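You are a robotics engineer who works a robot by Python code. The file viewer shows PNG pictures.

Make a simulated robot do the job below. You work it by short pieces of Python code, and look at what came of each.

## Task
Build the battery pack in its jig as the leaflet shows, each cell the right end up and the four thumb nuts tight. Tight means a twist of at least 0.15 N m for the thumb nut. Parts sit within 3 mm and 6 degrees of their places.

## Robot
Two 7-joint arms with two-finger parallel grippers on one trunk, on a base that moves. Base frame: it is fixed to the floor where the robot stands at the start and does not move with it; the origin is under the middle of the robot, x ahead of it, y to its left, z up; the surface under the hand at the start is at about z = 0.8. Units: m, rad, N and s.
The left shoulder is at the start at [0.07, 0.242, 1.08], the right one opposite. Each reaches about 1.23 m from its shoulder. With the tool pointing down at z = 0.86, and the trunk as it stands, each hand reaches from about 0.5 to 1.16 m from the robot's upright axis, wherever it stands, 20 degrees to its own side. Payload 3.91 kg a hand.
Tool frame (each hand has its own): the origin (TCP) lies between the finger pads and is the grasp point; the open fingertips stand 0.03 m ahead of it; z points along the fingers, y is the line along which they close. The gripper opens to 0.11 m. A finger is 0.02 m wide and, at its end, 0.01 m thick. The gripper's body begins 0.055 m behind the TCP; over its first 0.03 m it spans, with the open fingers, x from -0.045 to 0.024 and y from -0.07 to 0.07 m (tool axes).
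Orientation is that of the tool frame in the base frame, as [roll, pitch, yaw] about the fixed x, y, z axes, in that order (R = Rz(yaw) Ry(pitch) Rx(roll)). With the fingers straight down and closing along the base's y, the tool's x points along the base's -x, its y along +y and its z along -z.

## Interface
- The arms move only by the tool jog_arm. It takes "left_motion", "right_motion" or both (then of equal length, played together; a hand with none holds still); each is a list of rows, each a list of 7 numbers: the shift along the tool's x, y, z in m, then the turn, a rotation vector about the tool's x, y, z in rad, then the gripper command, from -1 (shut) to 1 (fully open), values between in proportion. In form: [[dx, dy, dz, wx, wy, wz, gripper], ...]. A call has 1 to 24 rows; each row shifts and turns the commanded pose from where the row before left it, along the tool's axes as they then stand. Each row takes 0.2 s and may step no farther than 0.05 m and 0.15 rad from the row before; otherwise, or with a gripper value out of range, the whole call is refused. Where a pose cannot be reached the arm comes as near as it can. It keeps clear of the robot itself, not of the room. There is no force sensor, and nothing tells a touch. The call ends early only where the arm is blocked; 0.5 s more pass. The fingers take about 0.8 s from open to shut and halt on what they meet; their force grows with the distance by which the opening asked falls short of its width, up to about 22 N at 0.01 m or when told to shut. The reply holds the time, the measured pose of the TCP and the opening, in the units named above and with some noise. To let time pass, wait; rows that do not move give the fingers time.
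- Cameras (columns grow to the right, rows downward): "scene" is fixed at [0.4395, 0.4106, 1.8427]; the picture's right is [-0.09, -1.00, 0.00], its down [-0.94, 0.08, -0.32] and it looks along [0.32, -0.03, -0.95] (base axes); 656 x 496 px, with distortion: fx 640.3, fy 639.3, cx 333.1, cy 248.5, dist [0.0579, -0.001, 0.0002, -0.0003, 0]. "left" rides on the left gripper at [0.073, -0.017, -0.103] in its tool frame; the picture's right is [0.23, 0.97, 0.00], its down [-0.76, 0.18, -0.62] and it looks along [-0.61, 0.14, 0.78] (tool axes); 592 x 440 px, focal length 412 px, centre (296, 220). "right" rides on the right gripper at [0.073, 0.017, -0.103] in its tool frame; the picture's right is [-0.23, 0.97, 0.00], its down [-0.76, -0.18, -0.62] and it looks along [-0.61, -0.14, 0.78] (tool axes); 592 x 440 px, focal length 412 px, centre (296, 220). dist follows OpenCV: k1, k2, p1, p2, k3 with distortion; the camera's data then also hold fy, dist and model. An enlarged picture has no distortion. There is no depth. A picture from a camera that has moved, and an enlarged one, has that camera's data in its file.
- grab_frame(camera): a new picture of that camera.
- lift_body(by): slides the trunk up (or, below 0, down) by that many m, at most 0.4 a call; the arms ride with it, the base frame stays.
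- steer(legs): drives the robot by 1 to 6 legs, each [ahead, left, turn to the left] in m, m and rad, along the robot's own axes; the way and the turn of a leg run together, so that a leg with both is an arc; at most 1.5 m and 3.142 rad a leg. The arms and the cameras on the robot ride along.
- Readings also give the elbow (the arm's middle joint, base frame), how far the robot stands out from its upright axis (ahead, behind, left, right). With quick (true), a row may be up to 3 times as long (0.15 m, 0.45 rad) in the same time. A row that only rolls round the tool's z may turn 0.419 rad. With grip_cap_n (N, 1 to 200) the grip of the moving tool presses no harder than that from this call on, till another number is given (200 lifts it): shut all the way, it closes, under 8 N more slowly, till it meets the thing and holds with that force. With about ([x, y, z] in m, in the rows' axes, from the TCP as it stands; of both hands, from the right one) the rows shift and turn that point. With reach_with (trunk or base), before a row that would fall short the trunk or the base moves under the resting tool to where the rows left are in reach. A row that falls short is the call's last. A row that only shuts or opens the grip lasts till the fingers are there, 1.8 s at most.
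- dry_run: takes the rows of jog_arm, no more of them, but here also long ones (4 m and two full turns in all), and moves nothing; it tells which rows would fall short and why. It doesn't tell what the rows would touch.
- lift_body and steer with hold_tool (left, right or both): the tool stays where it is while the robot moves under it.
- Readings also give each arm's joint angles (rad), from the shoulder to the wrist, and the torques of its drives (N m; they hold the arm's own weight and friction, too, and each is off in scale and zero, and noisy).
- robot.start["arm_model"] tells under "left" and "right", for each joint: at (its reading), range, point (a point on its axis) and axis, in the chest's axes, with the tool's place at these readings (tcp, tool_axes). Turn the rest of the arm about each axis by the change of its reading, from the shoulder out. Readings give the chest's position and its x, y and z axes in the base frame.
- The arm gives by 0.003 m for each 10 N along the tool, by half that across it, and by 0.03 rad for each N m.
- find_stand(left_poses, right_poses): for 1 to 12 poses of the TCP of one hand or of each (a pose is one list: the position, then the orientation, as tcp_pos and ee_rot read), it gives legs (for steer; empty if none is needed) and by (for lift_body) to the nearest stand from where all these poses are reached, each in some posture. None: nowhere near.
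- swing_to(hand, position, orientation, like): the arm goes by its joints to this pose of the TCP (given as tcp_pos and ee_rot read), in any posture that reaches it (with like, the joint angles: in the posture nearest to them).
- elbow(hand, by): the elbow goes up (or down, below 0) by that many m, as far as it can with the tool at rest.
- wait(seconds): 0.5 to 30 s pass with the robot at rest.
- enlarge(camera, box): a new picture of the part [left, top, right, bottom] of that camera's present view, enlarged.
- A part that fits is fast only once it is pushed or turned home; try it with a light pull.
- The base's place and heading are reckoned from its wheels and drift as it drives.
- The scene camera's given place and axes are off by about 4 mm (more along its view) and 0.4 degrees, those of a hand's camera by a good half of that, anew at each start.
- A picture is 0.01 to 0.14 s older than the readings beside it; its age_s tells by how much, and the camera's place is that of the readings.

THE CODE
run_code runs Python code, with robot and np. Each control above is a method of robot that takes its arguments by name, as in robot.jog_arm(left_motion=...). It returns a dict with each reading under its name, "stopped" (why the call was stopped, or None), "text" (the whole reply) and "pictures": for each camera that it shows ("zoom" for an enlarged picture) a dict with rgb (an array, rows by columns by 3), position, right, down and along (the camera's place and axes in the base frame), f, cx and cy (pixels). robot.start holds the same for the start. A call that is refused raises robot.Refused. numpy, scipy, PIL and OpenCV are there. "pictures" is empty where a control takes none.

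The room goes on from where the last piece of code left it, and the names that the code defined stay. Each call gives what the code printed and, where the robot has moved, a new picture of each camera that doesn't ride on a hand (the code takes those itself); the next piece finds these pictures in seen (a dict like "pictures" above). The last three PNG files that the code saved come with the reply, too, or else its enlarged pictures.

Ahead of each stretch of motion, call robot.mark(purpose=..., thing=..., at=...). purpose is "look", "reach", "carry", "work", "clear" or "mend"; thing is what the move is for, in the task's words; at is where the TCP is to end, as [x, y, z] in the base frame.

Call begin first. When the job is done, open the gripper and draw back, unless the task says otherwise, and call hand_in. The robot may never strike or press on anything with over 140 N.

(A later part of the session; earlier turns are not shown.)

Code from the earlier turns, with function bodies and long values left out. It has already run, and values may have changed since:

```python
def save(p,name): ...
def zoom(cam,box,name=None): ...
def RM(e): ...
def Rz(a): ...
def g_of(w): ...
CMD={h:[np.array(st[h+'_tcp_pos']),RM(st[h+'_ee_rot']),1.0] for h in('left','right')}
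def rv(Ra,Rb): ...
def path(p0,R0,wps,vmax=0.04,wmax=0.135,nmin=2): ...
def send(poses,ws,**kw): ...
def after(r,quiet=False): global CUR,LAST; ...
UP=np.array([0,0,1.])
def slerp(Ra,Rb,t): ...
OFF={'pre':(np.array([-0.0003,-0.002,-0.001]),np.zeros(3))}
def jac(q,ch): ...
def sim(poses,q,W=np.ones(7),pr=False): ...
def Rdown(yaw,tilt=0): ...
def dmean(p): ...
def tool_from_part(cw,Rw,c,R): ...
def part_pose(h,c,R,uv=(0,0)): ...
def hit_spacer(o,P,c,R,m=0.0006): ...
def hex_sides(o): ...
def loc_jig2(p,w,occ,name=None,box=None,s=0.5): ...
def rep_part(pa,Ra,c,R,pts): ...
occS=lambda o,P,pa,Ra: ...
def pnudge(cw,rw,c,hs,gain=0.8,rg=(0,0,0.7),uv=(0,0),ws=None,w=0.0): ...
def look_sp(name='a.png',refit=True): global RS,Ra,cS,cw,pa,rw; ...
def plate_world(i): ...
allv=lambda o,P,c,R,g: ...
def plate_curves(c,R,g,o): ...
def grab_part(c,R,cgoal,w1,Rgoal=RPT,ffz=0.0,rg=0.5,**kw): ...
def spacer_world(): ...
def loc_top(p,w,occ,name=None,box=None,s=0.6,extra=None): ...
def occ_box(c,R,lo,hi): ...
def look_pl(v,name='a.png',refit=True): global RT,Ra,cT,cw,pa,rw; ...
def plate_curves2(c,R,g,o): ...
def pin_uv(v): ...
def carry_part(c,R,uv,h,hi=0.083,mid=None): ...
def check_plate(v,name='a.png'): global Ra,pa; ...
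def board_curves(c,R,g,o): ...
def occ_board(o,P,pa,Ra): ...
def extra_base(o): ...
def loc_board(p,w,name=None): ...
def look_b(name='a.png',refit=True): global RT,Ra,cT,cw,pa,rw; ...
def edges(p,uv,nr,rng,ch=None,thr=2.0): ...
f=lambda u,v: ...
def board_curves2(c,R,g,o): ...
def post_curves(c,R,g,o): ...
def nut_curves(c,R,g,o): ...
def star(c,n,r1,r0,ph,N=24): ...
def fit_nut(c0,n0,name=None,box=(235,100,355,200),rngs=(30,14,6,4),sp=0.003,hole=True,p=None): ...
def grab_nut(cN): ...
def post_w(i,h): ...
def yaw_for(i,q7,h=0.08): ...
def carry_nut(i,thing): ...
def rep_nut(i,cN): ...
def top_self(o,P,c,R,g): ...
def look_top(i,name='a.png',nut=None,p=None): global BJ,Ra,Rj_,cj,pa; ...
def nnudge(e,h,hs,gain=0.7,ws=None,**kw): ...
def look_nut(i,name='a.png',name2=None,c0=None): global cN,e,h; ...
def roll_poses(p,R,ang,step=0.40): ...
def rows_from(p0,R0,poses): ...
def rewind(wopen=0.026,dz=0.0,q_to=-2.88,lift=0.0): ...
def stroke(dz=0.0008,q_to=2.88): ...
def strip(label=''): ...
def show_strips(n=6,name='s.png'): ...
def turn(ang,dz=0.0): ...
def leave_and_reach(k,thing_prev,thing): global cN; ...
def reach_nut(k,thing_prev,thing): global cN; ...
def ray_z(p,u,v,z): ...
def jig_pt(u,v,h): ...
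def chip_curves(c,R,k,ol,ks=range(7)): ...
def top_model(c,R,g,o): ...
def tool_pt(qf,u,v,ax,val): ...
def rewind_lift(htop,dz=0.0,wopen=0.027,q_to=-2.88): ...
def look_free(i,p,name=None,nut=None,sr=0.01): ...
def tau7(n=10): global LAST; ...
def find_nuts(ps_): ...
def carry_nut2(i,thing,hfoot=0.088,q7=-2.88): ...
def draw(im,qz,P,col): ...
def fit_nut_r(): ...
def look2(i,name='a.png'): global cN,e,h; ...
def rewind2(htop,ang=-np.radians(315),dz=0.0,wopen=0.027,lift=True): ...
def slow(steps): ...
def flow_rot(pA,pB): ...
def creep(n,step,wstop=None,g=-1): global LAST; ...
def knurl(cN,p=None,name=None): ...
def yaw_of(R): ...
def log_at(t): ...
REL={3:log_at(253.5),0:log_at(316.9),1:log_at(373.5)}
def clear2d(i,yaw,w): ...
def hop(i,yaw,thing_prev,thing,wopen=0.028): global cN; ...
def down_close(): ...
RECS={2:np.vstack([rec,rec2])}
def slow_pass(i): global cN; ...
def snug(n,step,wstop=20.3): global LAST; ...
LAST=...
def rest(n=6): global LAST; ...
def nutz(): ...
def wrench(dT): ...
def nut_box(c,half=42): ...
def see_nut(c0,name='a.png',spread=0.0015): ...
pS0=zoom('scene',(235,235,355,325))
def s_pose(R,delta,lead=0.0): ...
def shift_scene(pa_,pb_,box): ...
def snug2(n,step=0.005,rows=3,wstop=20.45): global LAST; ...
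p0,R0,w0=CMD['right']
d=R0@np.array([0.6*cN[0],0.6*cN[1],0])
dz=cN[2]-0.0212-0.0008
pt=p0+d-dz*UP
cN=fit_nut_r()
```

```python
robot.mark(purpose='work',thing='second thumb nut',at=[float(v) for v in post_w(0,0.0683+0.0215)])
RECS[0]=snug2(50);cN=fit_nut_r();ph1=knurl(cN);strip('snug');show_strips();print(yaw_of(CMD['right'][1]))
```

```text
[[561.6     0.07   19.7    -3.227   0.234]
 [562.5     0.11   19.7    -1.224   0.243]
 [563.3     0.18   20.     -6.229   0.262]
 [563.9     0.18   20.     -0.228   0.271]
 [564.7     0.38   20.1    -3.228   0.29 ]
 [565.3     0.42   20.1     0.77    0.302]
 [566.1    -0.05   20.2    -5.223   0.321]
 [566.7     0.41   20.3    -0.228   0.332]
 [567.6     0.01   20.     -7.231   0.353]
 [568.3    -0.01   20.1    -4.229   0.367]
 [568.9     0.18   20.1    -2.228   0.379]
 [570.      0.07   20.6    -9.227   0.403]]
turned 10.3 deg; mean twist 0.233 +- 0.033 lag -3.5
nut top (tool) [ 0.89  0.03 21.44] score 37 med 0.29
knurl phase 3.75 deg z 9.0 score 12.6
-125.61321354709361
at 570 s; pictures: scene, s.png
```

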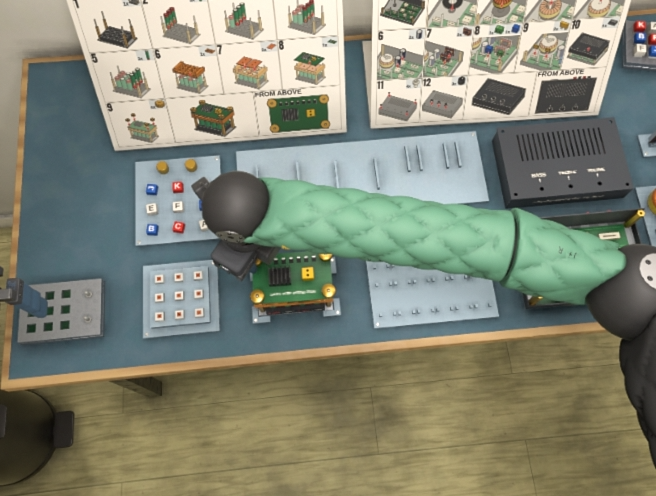

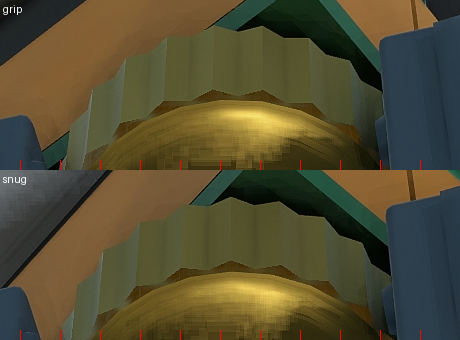

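```python
REL[2]=log_at(462.4)
for i,y in((1,176.1),(3,176.3),(2,157.8),(2,202.8)): print(i,y,[clear2d(i,y-d,0.028) for d in(0,10,20,30,40,50)])
print(clear2d(0,yaw_of(CMD['right'][1]),0.028))
def hop(i,yaw,thing_prev,thing,wopen=0.029):
    global cN
    p0,R0,_=CMD['right'];pt=np.r_[REL[i]['cmd'][0][:2],p0[2]+float(np.clip(0.0212-cN[2],-0.001,0.001))]
    y0=yaw_of(R0);dy=(yaw-y0+180)%360-180;Rt=R0@Rz(-np.radians(dy));L=0.018
    robot.mark(purpose='clear',thing=thing_prev,at=[float(v) for v in p0+OFF['td'][0]+L*UP])
    send([(p0,R0),(p0+0.6*L*UP,R0),(p0+L*UP,R0)],[0.026,0.026,wopen+0.001])
    robot.mark(purpose='reach',thing=thing,at=[float(v) for v in post_w(i,0.0683+0.0212)])
    ps=path(p0+L*UP,R0,[(pt+L*UP,Rt)],vmax=0.03,wmax=0.145,nmin=4)+[(pt+0.012*UP,Rt)]
    send(ps,[wopen+0.001]*len(ps))
    cN,ph=see_nut(np.array([0,0,0.0338]),'a.png',spread=0.0015);return ph
def down_close():
    p0,R0,w0=CMD['right'];d=R0@np.array([0.7*cN[0],0.7*cN[1],0]);dz=cN[2]-0.0212;pt=p0+d-dz*UP
    return send([(p0+d-0.45*dz*UP,R0),(pt,R0),(pt,R0)],[w0,w0,0.0])
ph=hop(1,176.6,'second thumb nut','third thumb nut',wopen=0.028)
```

```text
1 176.1 [np.float64(7.7), np.float64(10.5), np.float64(13.2), np.float64(16.1), np.float64(19.1), np.float64(19.0)]
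3 176.3 [np.float64(8.4), np.float64(4.5), np.float64(1.6), np.float64(3.0), np.float64(3.7), np.float64(3.3)]
2 157.8 [np.float64(16.6), np.float64(19.5), np.float64(22.5), np.float64(20.2), np.float64(17.3), np.float64(14.6)]
2 202.8 [np.float64(1.8), np.float64(5.2), np.float64(9.3), np.float64(12.7), np.float64(15.3), np.float64(18.0)]
19.2
t 571.6 cmd [0.763  0.4959 0.9271] | cam-cmd [-0.44 -2.86  9.1 ] [  1.7  -1.5 -10. ] | tcp-cmd [-1.9 -3.4  9.9] [  0.5  -2.1 -10.2] w 28.6
   q [1.428, 0.028, -1.47, 1.389, -1.737, 1.63, 0.407] tau [46.28, -5.45, 17.21, 3.99, 0.15, -0.39, -0.04] elb [0.6042, 0.0114, 1.106] chest z 1.1782
t 574.0 cmd [0.7026 0.4945 0.9208] | cam-cmd [-0.07 -2.97  8.71] [ -0.5  -1.5 -12.9] | tcp-cmd [ 0.3 -1.9  9.5] [ -1.5   0.1 -12.7] w 28.6
   q [1.365, 0.049, -1.424, 1.536, -1.791, 1.693, 1.527] tau [46.09, -5.78, 19.18, 6.74, 0.4, -0.37, -0.07] elb [0.599, -0.0022, 1.0764] chest z 1.1784
nut top (tool) [ 0.77 -1.94 33.86] score 53 med 0.23
knurl phase 0.00 deg z 9.1 score 10.7
at 574 s; pictures: scene, a.png
```

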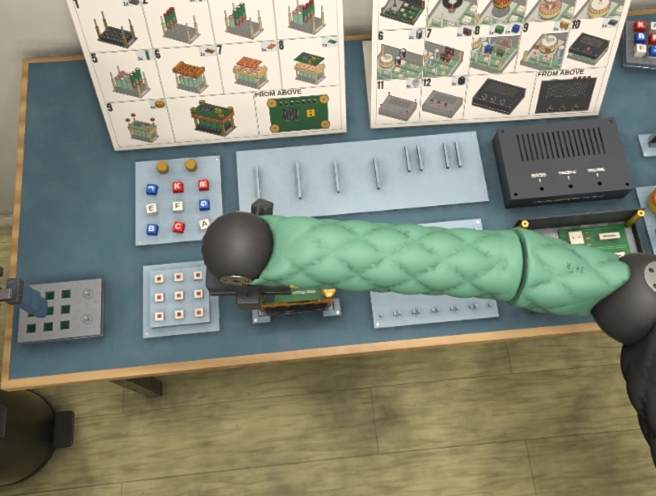

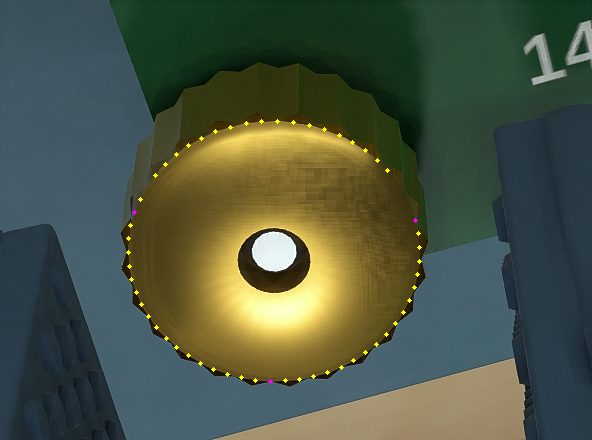

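```python
def slow_pass(i,thing,n=45,wstop=20.4):
    global cN
    cN=fit_nut_r();ph0=knurl(cN);y0=yaw_of(CMD['right'][1]);base=rv(RM(LAST['right_ee_rot']),CMD['right'][1])[2]*1000
    robot.mark(purpose='work',thing=thing,at=[float(v) for v in post_w(i,0.0683+0.0212)])
    assert 0.019<LAST['right_grip_width']<0.0202
    rr=snug2(n,wstop=wstop);cN=fit_nut_r();ph1=knurl(cN,name='a.png');t=(y0-yaw_of(CMD['right'][1]))%360
    lag=ph1 if (ph1<0 or LAST['right_grip_width']<0.020) else ph1-15
    print('base lag %.1f; hand %.1f deg, lag %.1f -> nut advanced %.1f deg'%(base,t,lag,t+lag-ph0));RECS.setdefault('all',[]).append((i,base,rr));return lag
r=down_close();lag=slow_pass(1,'third thumb nut')
```

```text
t 575.4 cmd [0.7033 0.4959 0.9082] | cam-cmd [ 0.39 -0.51 10.5 ] [ -3.7   1.3 -11.6] | tcp-cmd [ 0.1 -1.6 10. ] [ -2.4   2.2 -12.7] w 19.7
   q [1.356, 0.044, -1.435, 1.525, -1.799, 1.682, 1.522] tau [45.22, -4.89, 17.91, 5.7, 0.08, -0.45, -0.2] elb [0.5964, 0.0046, 1.0684] chest z 1.1784
nut top (tool) [ 0.17 -0.04 21.27] score 40 med 0.27
knurl phase -0.25 deg z 9.1 score 11.7
[[576.3    -0.22   19.7    -4.658   1.531]
 [577.1     0.1    19.8    -8.659   1.548]
 [577.9     0.01   19.8    -9.656   1.564]
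 [578.6     0.21   19.8    -4.658   1.574]
 [579.4    -0.07   19.8    -6.659   1.592]
 [580.1     0.12   19.8    -5.657   1.606]
 [580.8    -0.06   19.8    -6.657   1.62 ]
 [581.5    -0.12   19.8    -3.657   1.634]
 [582.2     0.09   19.8    -4.658   1.649]
 [582.8     0.22   19.8    -4.659   1.663]
 [583.6     0.22   19.8    -5.658   1.679]
 [584.3    -0.13   19.8    -3.658   1.691]
 [585.3     0.14   19.8    -6.659   1.712]
 [586.     -0.04   19.9    -6.659   1.726]
 [586.6     0.28   19.9    -7.657   1.74 ]
 [587.3     0.11   19.9    -6.661   1.754]
 [588.      0.17   19.7    -6.654   1.772]
 [588.7     0.26   19.7    -7.654   1.784]
 [589.6     0.2    19.7    -7.652   1.799]
 [590.3     0.26   20.2    -6.65    1.813]
 [591.      0.11   20.2    -6.646   1.829]
 [591.7    -0.07   20.3    -7.649   1.843]
 [592.4     0.1    20.3    -6.651   1.859]
 [593.3     0.09   20.2    -6.654   1.874]
 [594.      0.22   20.2    -9.658   1.888]
 [594.7     0.02   20.2    -7.658   1.902]
 [595.4     0.04   20.3    -8.663   1.918]
 [596.2    -0.01   20.3   -11.658   1.934]
 [597.1     0.     20.7   -13.657   1.953]]
turned 24.9 deg; mean twist 0.148 +- 0.021 lag -7.0
nut top (tool) [ 1.08 -0.03 20.68] score 41 med 0.34
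knurl phase 5.25 deg z 9.0 score 10.2
base lag -12.7; hand 24.9 deg, lag -9.8 -> nut advanced 15.4 deg
at 597 s; pictures: scene, a.png
```

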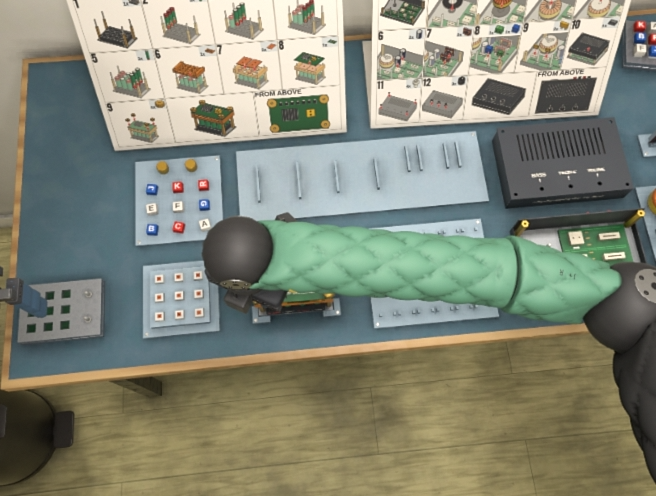

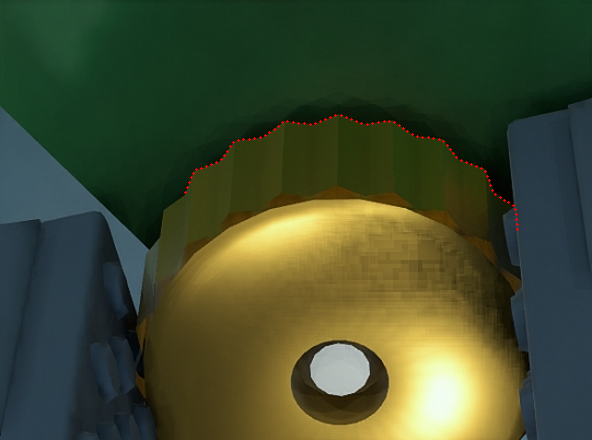

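```python
def regrip(lag,lead=0.5,wopen=0.025):
    global cN
    p0,R0,_=CMD['right'];a=-np.radians(-lag+lead);R1=R0@Rz(a);p1=p0+R0@np.array([0.8*cN[0],0,float(np.clip(cN[2]-0.0212,-0.001,0.001))*0.7])
    n=max(1,int(np.ceil(abs(a)/0.14)));ps=[(p0,R0)]+[(p0+(p1-p0)*(k+1)/n,R0@Rz(a*(k+1)/n)) for k in range(n)]+[(p1,R1)]
    r=send(ps,[wopen]*(n+1)+[0.0]);cN=fit_nut_r();return knurl(cN)
def even(step,rows):
    global LAST,cN
    p0,R0,_=CMD['right'];r=robot.jog_arm(right_motion=[[0,0,0,0,0,step,-1]]*rows);LAST=r;CMD['right']=[p0,R0@Rz(step*rows),0.0]
    import io,contextlib
    with contextlib.redirect_stdout(io.StringIO()): cN=fit_nut_r();ph=knurl(cN)
    print('t %.1f turned %.1f'%(r['time_s'],np.degrees(step*rows)),'tau %.2f'%(r['right_joint torques'][6]+0.07),'w %.1f'%(r['right_grip_width']*1000),'lag %.1f'%(rv(RM(r['right_ee_rot']),CMD['right'][1])[2]*1000),'q7',r['right_joint angles'][6],'phase %.2f'%ph,np.round(cN*1000,2));return ph
ph=regrip(lag)
for k in range(4):
    ph=even(0.012,8)
    if LAST['right_grip_width']>=0.0204 or ph>1.5 or ph<-6: break
strip('even');show_strips(1)
```

```text
t 599.1 cmd [0.704  0.4955 0.9085] | cam-cmd [-0.33 -2.15 11.12] [ -2.2   1.4 -14.4] | tcp-cmd [-0.4 -1.7 11. ] [ -1.8   1.7 -13.6] w 19.8
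   q [1.337, 0.044, -1.412, 1.527, -1.819, 1.702, 1.775] tau [46.08, -3.88, 20.04, 6.5, 0.31, -0.44, 0.22] elb [0.5971, 0.004, 1.0603] chest z 1.1781
nut top (tool) [-0.33 -0.02 21.22] score 40 med 0.20
knurl phase 0.00 deg z 9.1 score 11.2
t 600.9 turned 5.5 tau 0.14 w 20.0 lag -7.6 q7 1.862 phase -3.00 [-0.09 -0.01 21.06]
t 602.6 turned 5.5 tau 0.13 w 20.1 lag -5.6 q7 1.957 phase -7.00 [-0.36 -0.04 21.23]
at 603 s; pictures: scene, s.png
```

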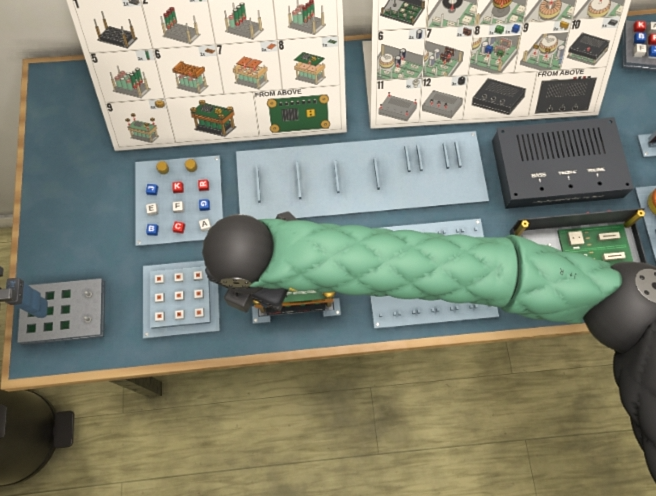

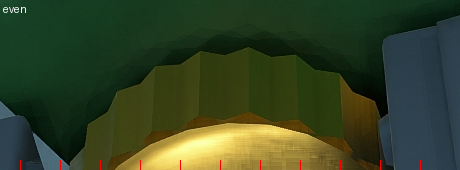

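```python
ADV={1:20.2+15.4+4.0,3:26.0,2:11.6,0:0.0}
def steady(i,goal,ph,step=0.0036,maxcalls=12,lagmin=-6.5):
    """even slow twist until the nut has gained goal degrees in all, stops, or the pads have crept too far"""
    still=0
    for k in range(maxcalls):
        if ADV[i]>=goal: return ph,'goal'
        if LAST['right_joint angles'][6]+24*step>2.96: return ph,'wrist'
        p=even(step,24);t=np.degrees(24*step)
        p=p-15*np.ceil((p-(ph+1.5))/15)          # unwrap: the lag only grows
        adv=t+p-ph;ADV[i]+=adv;ph=p;print('   lag %.1f nut +%.1f total %.1f'%(ph,adv,ADV[i]))
        if ph<=lagmin: return ph,'crept'
    return ph,'calls'
ph=regrip(-7.0)
ph,why=steady(1,85,ph);print(why)
strip('even');show_strips(1)
```

```text
t 603.8 cmd [0.7038 0.4956 0.9085] | cam-cmd [-1.67 -3.03  9.  ] [ -3.9  -2.8 -19.9] | tcp-cmd [-0.4 -1.4  9.7] [ -5.4  -2.  -20.5] w 19.7
   q [1.337, 0.042, -1.412, 1.529, -1.826, 1.703, 1.843] tau [46.83, -6.83, 18.02, 6.24, 0.17, -0.44, -0.28] elb [0.596, -0.0006, 1.0585] chest z 1.1781
nut top (tool) [ 0.05  0.03 20.34] score 40 med 0.24
knurl phase -0.50 deg z 9.0 score 11.1
t 608.9 turned 5.0 tau 0.09 w 19.7 lag -10.1 q7 1.918 phase -2.50 [-0.04 -0.02 20.6 ]
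   lag -2.5 nut +3.0 total 42.6
t 613.9 turned 5.0 tau 0.23 w 19.9 lag -13.7 q7 2.005 phase -3.50 [ 0.11 -0.02 20.54]
   lag -3.5 nut +4.0 total 46.5
t 618.8 turned 5.0 tau 0.18 w 20.0 lag -10.3 q7 2.087 phase -5.25 [ 0.   -0.06 20.65]
   lag -5.2 nut +3.2 total 49.7
t 623.7 turned 5.0 tau 0.18 w 20.1 lag -12.9 q7 2.175 phase -7.25 [-0.02 -0.06 20.79]
   lag -7.2 nut +3.0 total 52.7
crept
at 624 s; pictures: scene, s.png
```

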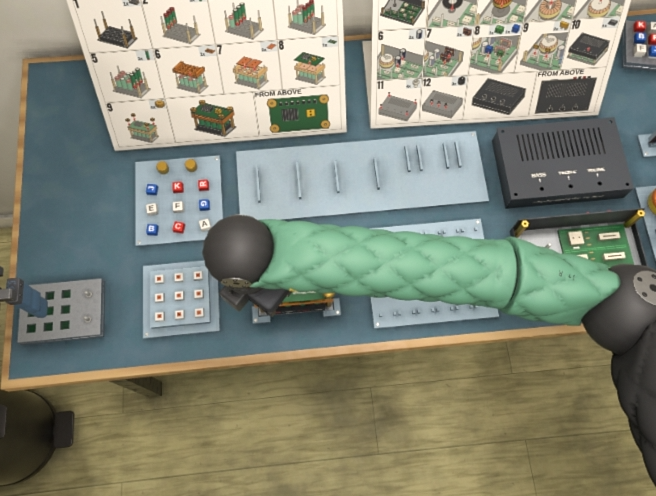

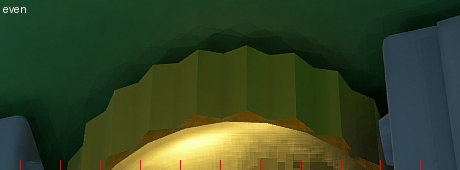

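```python
def series(n,step,rows,g,w):
    global LAST
    rec=[];p0,R0,_=CMD['right']
    for k in range(n):
        r=robot.jog_arm(right_motion=[[0,0,0,0,0,step,g]]*rows);LAST=r
        R0=R0@Rz(step*rows);rec.append((r['time_s'],r['right_joint torques'][6]+0.07,r['right_grip_width']*1000,rv(RM(r['right_ee_rot']),R0)[2]*1000,r['right_joint angles'][6]))
    CMD['right']=[p0,R0,w];rec=np.array(rec)
    print('dt',np.round(np.diff(rec[:,0]),1));print('tau',np.round(rec[:,1],2));print('lag',np.round(rec[:,3]));print('w',rec[:,2]);print('mean tau %.3f +- %.3f lag %.1f'%(rec[1:,1].mean(),0.115/np.sqrt(n-1),rec[1:,3].mean()));return rec
lagnow=lambda:rv(RM(LAST['right_ee_rot']),CMD['right'][1])[2]*1000
p0,R0,_=CMD['right'];r=send([(p0,R0)],[0.025]);T,_=rest(1);print('free static lag',lagnow())
recF=series(19,-0.0036,2,g_of(0.025),0.025);T,_=rest(1);print('free static lag',lagnow())
p0,R0,_=CMD['right'];r=send([(p0,R0)],[0.0]);cN=fit_nut_r();ph=knurl(cN)
recL=series(36,0.0036,2,-1,0.0);T,_=rest(2);print('loaded static lag',lagnow(),T[:,6]+0.07)
cN=fit_nut_r();p=knurl(cN,name='a.png');print(ph,p)
```

```text
t 624.7 cmd [0.7038 0.4956 0.9085] | cam-cmd [ 0.66 -2.37  9.93] [  2.1  -0.5 -23.2] | tcp-cmd [-0.1 -1.6 10.2] [  1.8   0.1 -23.9] w 25.1
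   q [1.316, 0.04, -1.386, 1.527, -1.843, 1.721, 2.183] tau [44.54, -6.8, 18.39, 6.86, 0.31, -0.31, -0.06] elb [0.5911, 0.0028, 1.0502] chest z 1.1781
free static lag -23.855980936412042
dt [0.5 0.5 0.5 0.6 0.9 0.9 0.6 0.8 0.5 0.6 0.5 0.6 0.7 0.7 0.5 0.6 0.5 0.6]
tau [-0.12 -0.23 -0.04  0.09 -0.11  0.16  0.28  0.03 -0.13 -0.14  0.28 -0.17 -0.04 -0.11  0.16 -0.15  0.21 -0.12 -0.01]
lag [-31. -28. -27. -25. -24. -22. -26. -22. -22. -29. -27. -25. -23. -24. -21. -28. -26. -23. -23.]
w [25.1 25.1 25.1 25.1 25.1 25.1 25.1 25.1 25.1 25.1 25.1 25.1 25.1 25.1 25.1 25.1 25.1 25.1 25.1]
mean tau -0.002 +- 0.027 lag -24.8
free static lag -20.655379818835375
t 637.8 cmd [0.7038 0.4956 0.9085] | cam-cmd [-0.64 -2.31  7.76] [ -5.8  -3.1 -23.2] | tcp-cmd [-1.1 -1.3  9.2] [ -4.7  -1.5 -20.7] w 19.6
   q [1.326, 0.04, -1.4, 1.527, -1.836, 1.714, 2.051] tau [43.83, -6.64, 19.01, 5.37, 0.34, -0.52, -0.39] elb [0.5949, 0.0032, 1.0512] chest z 1.1781
nut top (tool) [ 0.03 -0.02 20.15] score 41 med 0.29
knurl phase 0.25 deg z 9.0 score 10.8
dt [0.4 1.  0.5 0.7 0.4 0.7 0.5 0.6 0.6 0.5 0.5 0.5 0.5 0.7 0.7 0.6 0.6 0.7 0.4 0.9 0.5 0.6 0.7 0.7 0.5 0.6 0.7 0.7 0.5 0.6 0.5 0.7 0.7 0.6 0.7]
tau [ 0.04  0.08 -0.01  0.44 -0.05  0.19  0.37  0.3   0.16  0.32  0.17  0.37  0.38  0.16  0.06 -0.02  0.26  0.06  0.34  0.06  0.09 -0.02  0.03  0.26  0.24  0.28
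  0.26  0.24 -0.03  0.24  0.16  0.42  0.23  0.26  0.19  0.18]
lag [-18. -17. -16. -14. -18. -15. -14. -10. -19. -17. -14. -10. -17. -16. -16. -15. -13. -14. -18. -19. -17. -16. -14. -14. -21. -19. -19. -18. -16. -16. -20.
 -18. -19. -17. -16. -23.]
w [19.6 19.5 19.5 19.5 19.6 19.6 19.6 19.6 19.6 19.6 19.6 19.6 19.6 19.6 19.6 19.6 19.6 19.6 19.6 19.6 19.6 19.6 19.6 19.6 19.8 19.8 19.8 19.8 19.8 19.8 19.8
 19.8 19.8 19.8 19.8 19.8]
mean tau 0.191 +- 0.019 lag -16.5
loaded static lag -28.455215819836745 [0.02 0.13]
nut top (tool) [ 0.31  0.01 20.3 ] score 41 med 0.26
knurl phase -3.75 deg z 8.9 score 10.9
0.25 -3.75
at 661 s; pictures: scene, a.png
```

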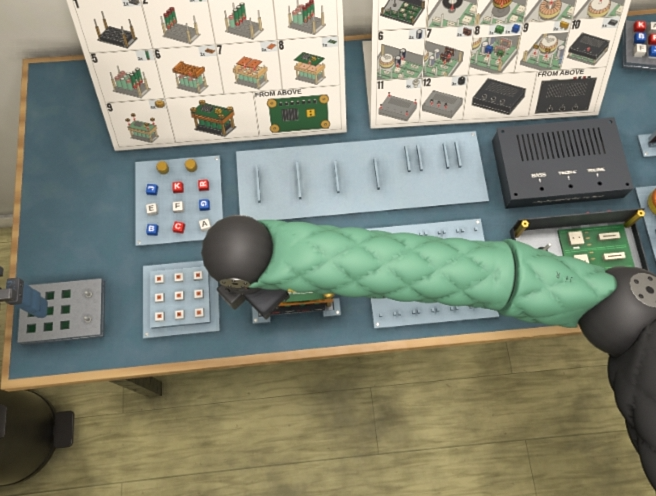

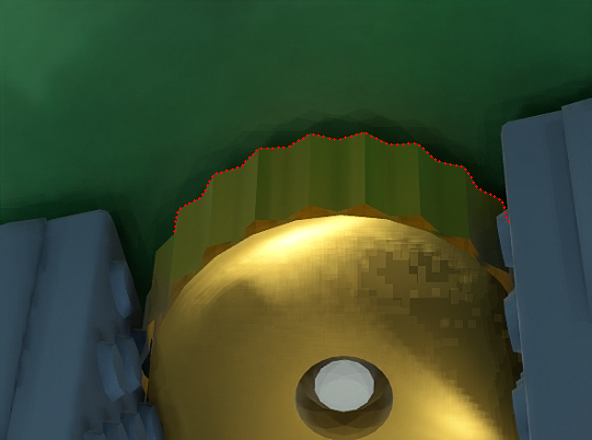

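```python
ADV[1]+=14.85-4.0;ph=-3.75
def press_on(i,ph,n=14,step=0.0036):
    global cN,LAST
    rec=[];p0,R0,_=CMD['right']
    for k in range(n):
        r=robot.jog_arm(right_motion=[[0,0,0,0,0,step,-1]]*2);LAST=r;R0=R0@Rz(2*step);rec.append(r['right_joint torques'][6]+0.07)
    CMD['right']=[p0,R0,0.0]
    import io,contextlib
    with contextlib.redirect_stdout(io.StringIO()): cN=fit_nut_r();p=knurl(cN)
    p=p-15*np.ceil((p-(ph+1.5))/15);adv=np.degrees(2*step*n)+p-ph;ADV[i]+=adv;TW.setdefault(i,[]).extend([(ADV[i],x) for x in rec])
    print('t %.0f twist %.3f w %.1f lag %.1f nut +%.1f total %.1f q7 %.2f'%(r['time_s'],np.mean(rec),r['right_grip_width']*1000,p,adv,ADV[i],r['right_joint angles'][6]));return p
TW={1:[(58,x) for x in recL[1:,1]]}
for k in range(2):
    ph=press_on(1,ph)
    if ph<-6.3: break
print(np.mean([x for a,x in TW[1]]),len(TW[1]));strip('end');show_strips(1)
```

```text
t 669 twist 0.213 w 20.1 lag -5.2 nut +4.3 total 67.8 q7 2.40
t 678 twist 0.179 w 20.2 lag -7.0 nut +4.0 total 71.8 q7 2.50
0.19301587301587306 63
at 678 s; pictures: scene, s.png
```

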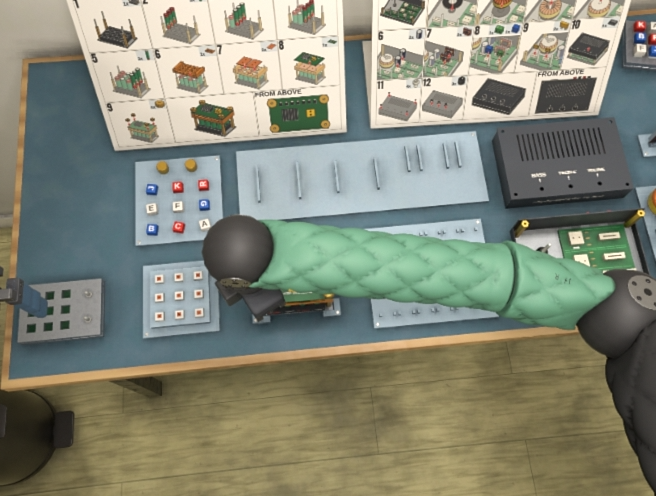

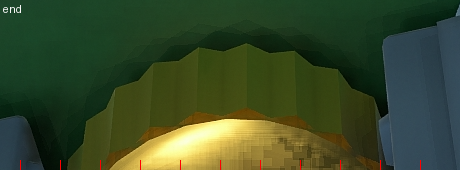

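```python
print(yaw_of(CMD['right'][1]),clear2d(1,yaw_of(CMD['right'][1]),0.029))
REL[3]=log_at(470.9)
ph=hop(3,177.7,'third thumb nut','first thumb nut',wopen=0.028)
```

```text
120.06026630405289 17.4
t 679.8 cmd [0.7038 0.4956 0.9265] | cam-cmd [ 0.14 -3.09  9.43] [ -2.8   1.5 -28.3] | tcp-cmd [-0.3 -2.  10.7] [ -2.2   0.8 -26.9] w 29.1
   q [1.309, 0.031, -1.344, 1.531, -1.852, 1.768, 2.51] tau [44.02, -7.24, 18.81, 6.82, 0.24, -0.66, -0.06] elb [0.5896, 0.0051, 1.0457] chest z 1.1772
t 682.3 cmd [0.7035 0.3848 0.9209] | cam-cmd [-3.49 -2.64  8.56] [ -2.9  -5.7 -32. ] | tcp-cmd [-3.9 -2.1  9.2] [ -3.8  -4.8 -32.9] w 29.1
   q [1.347, 0.244, -1.403, 1.723, -1.784, 1.71, 1.513] tau [43.86, -2.77, 17.3, 5.78, 0.03, -0.26, -0.14] elb [0.5902, -0.1067, 1.0641] chest z 1.1781
nut top (tool) [ 3.01 -1.63 32.9 ] score 56 med 0.19
knurl phase -0.50 deg z 9.0 score 11.1
at 682 s; pictures: scene, a.png
```

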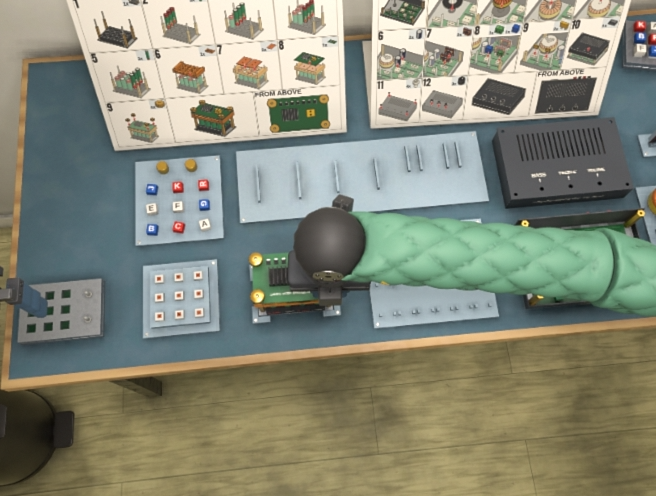

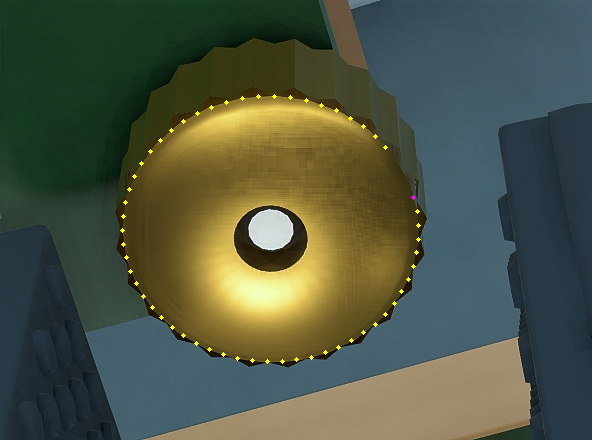

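```python
def resync():
    p,R,w=CMD['right'];a=rv(RM(LAST['right_ee_rot']),R)[2];CMD['right']=[p,Rz(a)@R,w]
resync()
p0,R0,w0=CMD['right'];d=R0@np.array([0.85*cN[0],0.85*cN[1],0]);dz=cN[2]-0.0208;pt=p0+d-dz*UP
r=send([(p0+d-0.3*dz*UP,R0),(p0+d-0.8*dz*UP,R0),(pt,R0),(pt,R0)],[w0,w0,w0,0.0]);cN=fit_nut_r();ph=knurl(cN)
assert 0.019<LAST['right_grip_width']<0.0202
robot.mark(purpose='work',thing='first thumb nut',at=[float(v) for v in post_w(3,0.0683+0.0208)])
for k in range(6):
    ph=press_on(3,ph)
    if ph<-5.6: break
print(np.mean([x for a,x in TW[3]]),len(TW[3]));strip('end');show_strips(1)
```

```text
t 683.9 cmd [0.7061 0.3859 0.9088] | cam-cmd [-4.11 -1.8   9.87] [-4.3 -3.8 -0.1] | tcp-cmd [-5.5 -1.3  9.5] [-3.8 -3.7 -1. ] w 19.7
   q [1.337, 0.241, -1.412, 1.71, -1.796, 1.698, 1.506] tau [44.89, -6.01, 20.71, 6.28, 0.42, -0.32, 0.01] elb [0.5863, -0.106, 1.0597] chest z 1.1781
nut top (tool) [ 0.45 -0.02 21.1 ] score 41 med 0.21
knurl phase -0.75 deg z 9.0 score 11.8
t 692 twist 0.146 w 19.7 lag -1.2 nut +5.3 total 31.3 q7 1.59
t 700 twist 0.203 w 19.7 lag -2.0 nut +5.0 total 36.3 q7 1.70
t 709 twist 0.210 w 19.7 lag -2.0 nut +5.8 total 42.1 q7 1.80
t 717 twist 0.239 w 20.0 lag -3.0 nut +4.8 total 46.9 q7 1.90
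t 725 twist 0.288 w 20.0 lag -5.8 nut +3.0 total 49.9 q7 2.00
0.21728571428571433 70
at 725 s; pictures: scene, s.png
```

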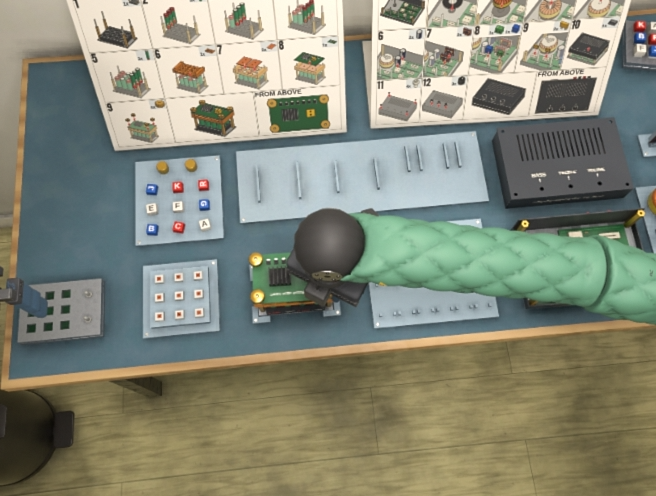

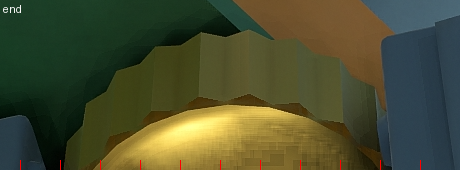

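```python
def hop2(j,i,yaw,thing_prev,thing,wopen=0.029):
    global cN
    p0,R0,_=CMD['right'];L=0.018;pt=p0+R0@np.array([cN[0],cN[1],0])+post_w(i,0)-post_w(j,0)
    robot.mark(purpose='clear',thing=thing_prev,at=[float(v) for v in np.array(LAST['right_tcp_pos'])+L*UP])
    send([(p0,R0),(p0+0.6*L*UP,R0),(p0+L*UP,R0)],[0.026,0.026,wopen]);resync();R0=CMD['right'][1]
    dy=(yaw-yaw_of(R0)+180)%360-180;Rt=R0@Rz(-np.radians(dy))
    robot.mark(purpose='reach',thing=thing,at=[float(v) for v in post_w(i,0.0683+0.0212)])
    ps=path(p0+L*UP,R0,[(pt+L*UP,Rt)],vmax=0.03,wmax=0.145,nmin=4)+[(pt+0.012*UP,Rt)]
    send(ps,[wopen]*len(ps))
    cN,ph=see_nut(np.array([0,0,0.0335]),'a.png',spread=0.0015);return ph
print(clear2d(3,yaw_of(CMD['right'][1]),0.026))
ph=hop2(3,2,158.0,'first thumb nut','fourth thumb nut')
```

```text
3.9
t 726.8 cmd [0.7061 0.3859 0.9268] | cam-cmd [-3.65 -1.32 10.32] [ 2.2  3.3 -6.3] | tcp-cmd [-2.7 -1.5  9.8] [ 3.5  1.5 -4. ] w 29.2
   q [1.323, 0.236, -1.361, 1.714, -1.798, 1.742, 2.011] tau [44.17, -5.92, 18.42, 7.0, 0.28, -0.41, 0.14] elb [0.5861, -0.103, 1.0544] chest z 1.1781
t 728.2 cmd [0.7667 0.3863 0.9208] | cam-cmd [-2.41 -2.23 10.24] [ 1.2 -2.4 -3.3] | tcp-cmd [-4.2 -2.1 10.3] [ 3.1 -0.1 -2. ] w 29.2
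   q [1.349, 0.215, -1.377, 1.567, -1.799, 1.703, 1.698] tau [46.91, -4.81, 19.08, 6.18, 0.25, -0.34, -0.1] elb [0.592, -0.0929, 1.0678] chest z 1.178
nut top (tool) [-0.08  0.2  34.3 ] score 52 med 0.21
knurl phase -0.50 deg z 9.1 score 12.1
at 728 s; pictures: scene, a.png
```

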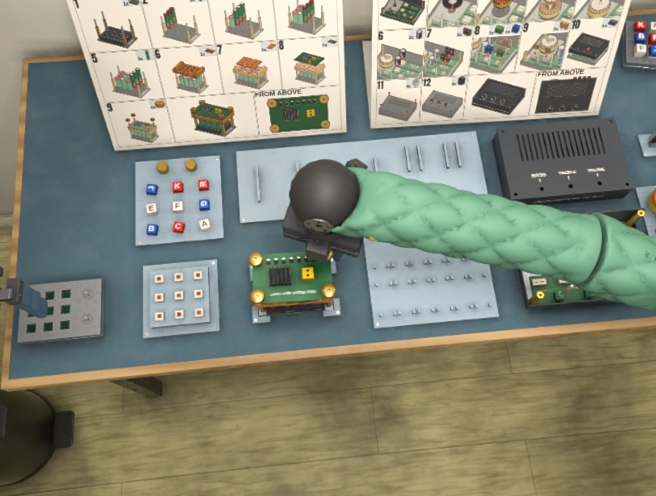

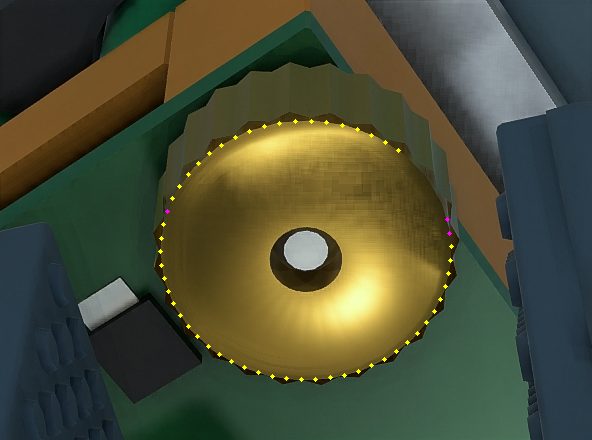

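```python
r=down_close();cN=fit_nut_r();ph=knurl(cN)
assert 0.019<LAST['right_grip_width']<0.0202
robot.mark(purpose='work',thing='fourth thumb nut',at=[float(v) for v in post_w(2,0.0683+0.0212)])
for k in range(7):
    ph=press_on(2,ph)
    if ph<-5.6 or (k>=1 and np.mean([x for a,x in TW[2][-28:]])>0.235): break
print(np.mean([x for a,x in TW[2]]),len(TW[2]));strip('end');show_strips(1)
```

```text
t 729.4 cmd [0.7666 0.3862 0.9077] | cam-cmd [-3.14 -3.07 10.61] [ 0.7 -0.8 -1.7] | tcp-cmd [-3.7 -2.7 10.5] [ 3.1 -0.1 -2. ] w 19.5
   q [1.339, 0.213, -1.386, 1.564, -1.81, 1.693, 1.695] tau [47.59, -5.78, 18.91, 6.75, 0.49, -0.51, 0.01] elb [0.5917, -0.0926, 1.0595] chest z 1.1781
nut top (tool) [-0.57 -0.02 20.88] score 40 med 0.23
knurl phase -0.50 deg z 9.1 score 12.6
t 738 twist 0.176 w 19.5 lag -2.2 nut +4.0 total 15.6 q7 1.79
t 745 twist 0.186 w 20.0 lag -3.5 nut +4.5 total 20.2 q7 1.89
t 754 twist 0.169 w 19.9 lag -5.0 nut +4.3 total 24.4 q7 2.00
t 762 twist 0.185 w 20.3 lag -6.2 nut +4.5 total 29.0 q7 2.10
0.17928571428571427 56
at 762 s; pictures: scene, s.png
```

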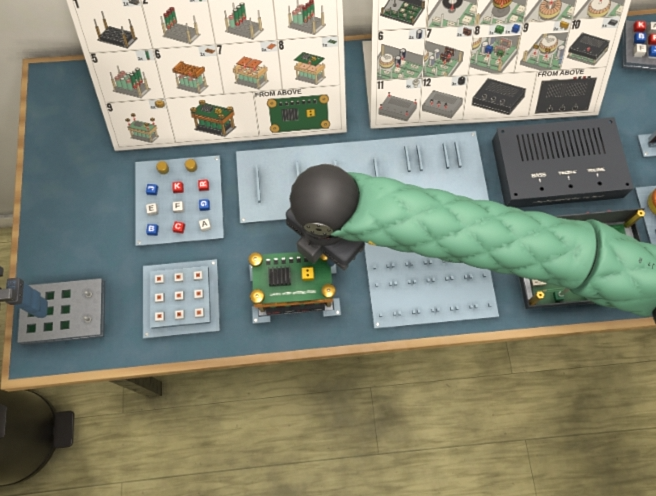

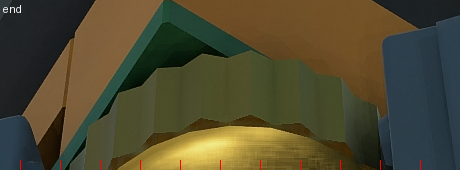

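```python
def one_pass(i,ph,nmax=7):
    ph=regrip(ph,lead=0.8);assert 0.019<LAST['right_grip_width']<0.0202
    for k in range(nmax):
        a0=ADV[i];ph=press_on(i,ph)
        if ph<-5.6 or LAST['right_joint angles'][6]>2.84 or (ADV[i]-a0<1.5): break
    return ph
ph=one_pass(2,ph);print(np.mean([x for a,x in TW[2][56:]]));strip('end');show_strips(1)
```

```text
t 763.3 cmd [0.7665 0.3862 0.9083] | cam-cmd [-2.38 -2.19 11.22] [ -0.5   0.1 -14.8] | tcp-cmd [-3.9 -0.9  9.5] [ -2.9   1.2 -14.9] w 19.6
   q [1.325, 0.209, -1.368, 1.562, -1.822, 1.71, 1.986] tau [47.81, -5.67, 18.89, 6.01, 0.53, -0.64, -0.03] elb [0.5903, -0.0886, 1.052] chest z 1.1781
nut top (tool) [ 0.44 -0.03 21.03] score 44 med 0.24
knurl phase -0.50 deg z 9.1 score 11.3
t 771 twist 0.166 w 19.6 lag -2.0 nut +4.3 total 33.2 q7 2.07
t 779 twist 0.222 w 20.0 lag -3.0 nut +4.8 total 38.0 q7 2.17
t 788 twist 0.154 w 20.1 lag -4.0 nut +4.8 total 42.8 q7 2.27
t 797 twist 0.224 w 20.1 lag -4.5 nut +5.3 total 48.1 q7 2.38
t 805 twist 0.150 w 20.0 lag -7.5 nut +2.8 total 50.8 q7 2.48
0.18314285714285714
at 805 s; pictures: scene, s.png
```

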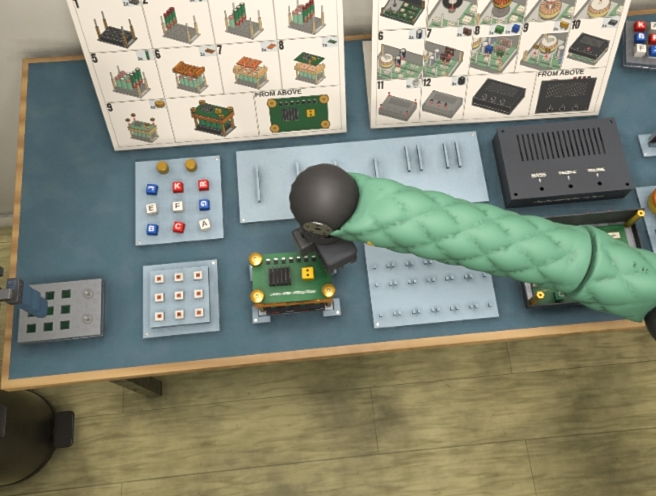

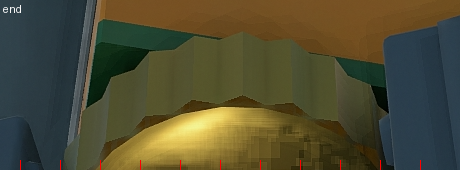

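```python
n0=len(TW[2]);ph=one_pass(2,ph);print(np.mean([x for a,x in TW[2][n0:]]));strip('end');show_strips(1)
```

```text
t 806.8 cmd [0.7668 0.3856 0.9084] | cam-cmd [-3.74 -0.97  9.56] [  1.5  -1.9 -18.6] | tcp-cmd [-2.8 -0.8  9.6] [ -0.1  -2.9 -17.7] w 19.6
   q [1.295, 0.204, -1.33, 1.562, -1.855, 1.737, 2.339] tau [45.71, -4.7, 18.08, 6.95, 0.52, -0.47, -0.13] elb [0.586, -0.0854, 1.0398] chest z 1.1777
nut top (tool) [ 0.27 -0.08 20.81] score 44 med 0.19
knurl phase 0.00 deg z 9.1 score 10.8
t 815 twist 0.204 w 19.6 lag -2.2 nut +3.5 total 54.4 q7 2.44
t 824 twist 0.228 w 19.9 lag -3.8 nut +4.3 total 58.6 q7 2.53
t 832 twist 0.211 w 19.9 lag -5.5 nut +4.0 total 62.7 q7 2.64
t 840 twist 0.156 w 20.6 lag -8.5 nut +2.8 total 65.4 q7 2.74
0.1998214285714286
at 840 s; pictures: scene, s.png
```

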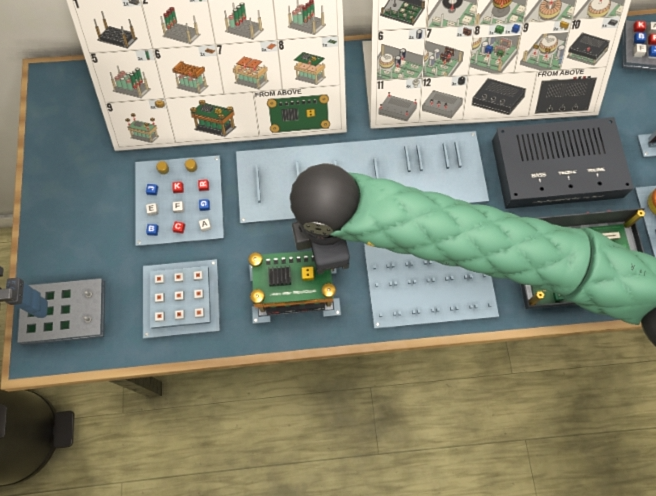

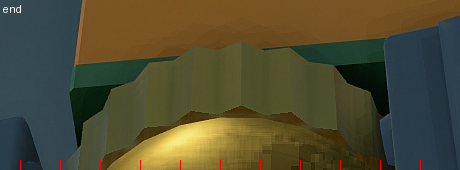

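```python
p0,R0,_=CMD['right'];print(clear2d(2,yaw_of(R0),0.027))
pe=p0+np.array([-0.10,-0.17,0.11]);Re=R0@Rz(-0.5)
robot.mark(purpose='clear',thing='battery pack',at=[float(v) for v in pe+np.array([-0.003,-0.001,0.01])])
ps=[(p0,R0)]+path(p0,R0,[(p0+0.035*UP,R0),(p0+np.array([-0.03,-0.05,0.085]),slerp(R0,Re,0.35)),(pe,Re)],vmax=0.04)
S=sim(ps,LAST['right_joint angles']);print([np.round(s[0],2).tolist() for s in S[-2:]],S[-1][1])
ws=[0.027]+[0.027 if p[2]-p0[2]<0.03 else min(0.11,0.027+(p[2]-p0[2]-0.03)*1.6) for p,R in ps[1:]];ws[-1]=0.11
r=send(ps,ws)
pF=zoom('scene',(235,235,355,325),'a.png');zoom('scene',(100,0,360,160),'b.png');save(CUR,'c.png')
```

```text
12.0
[[1.33, 0.49, -1.19, 1.96, -1.68, 1.89, 2.37], [1.32, 0.52, -1.18, 1.99, -1.67, 1.89, 2.34]] [ 0.5434 -0.2512  1.0714]
t 843.2 cmd [0.6668 0.2156 1.0184] | cam-cmd [-8.88  1.21  9.69] [ -2.2  -5.7 -27.1] | tcp-cmd [-6.8  1.8 10.7] [ -4.   -5.8 -27.5] w 109.7
   q [1.452, 0.555, -1.342, 2.005, -1.607, 1.761, 2.382] tau [40.94, -1.76, 17.62, 3.11, 0.57, -0.2, 0.02] elb [0.5436, -0.266, 1.1285] chest z 1.1776
at 843 s; pictures: scene, a.png, b.png, c.png
```

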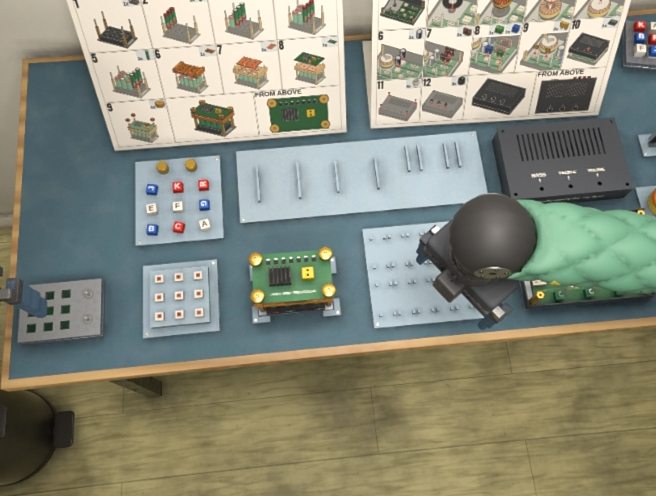

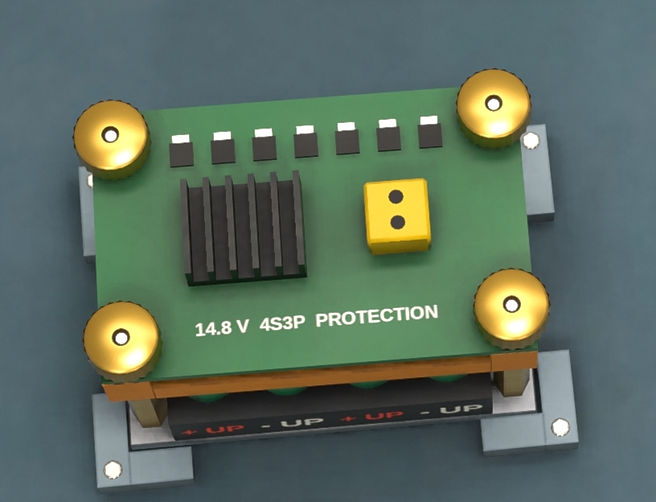

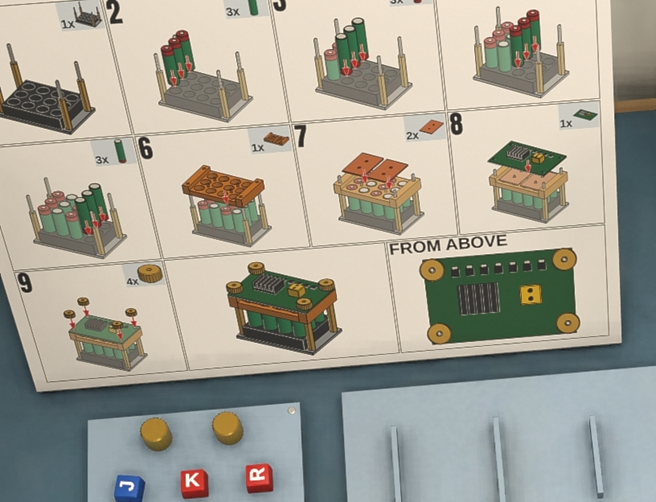

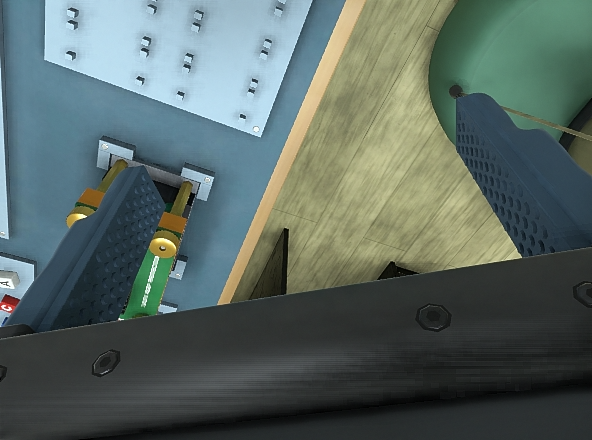

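```python
for n,b in dict(nut0=(85,105,145,170),nut1=(95,308,155,370),chips=(165,120,290,175),text=(190,312,290,345),spacer=(100,378,200,408),label=(175,418,440,450),base=(132,424,172,447),bracket=(90,455,200,495)).items():
    try: print(n,shift_scene(pS0,pF,b))
    except Exception as ex: print(n,'fail')
zoom('scene',(245,285,345,330),'a.png')
zoom('right',(60,125,230,300),'b.png')
```

```text
nut0 [-0.77 -0.32]
nut1 [-0.64 -0.34]
chips [-0.64 -0.31]
text [-0.69 -0.31]
spacer [-0.55 -0.33]
label [-0.61 -0.42]
base [-0.62 -0.35]
bracket [ 0.02 -0.01]
at 843 s; pictures: a.png, b.png
```

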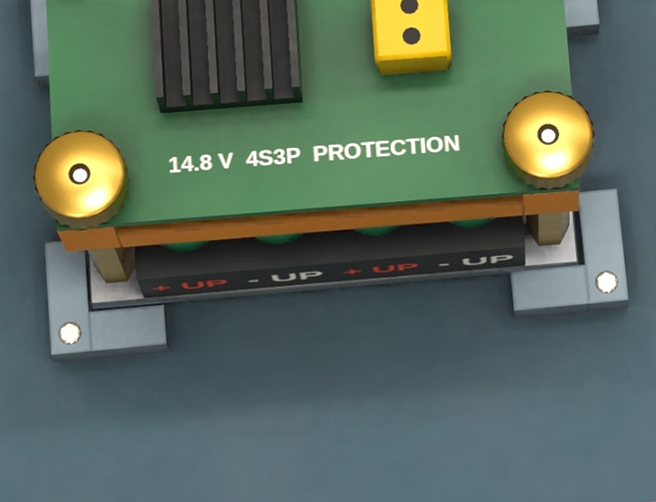

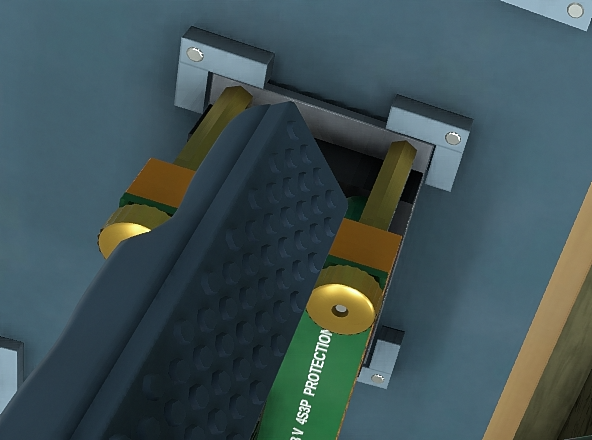

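Request:
hand_in()

```text
Handed in.
```

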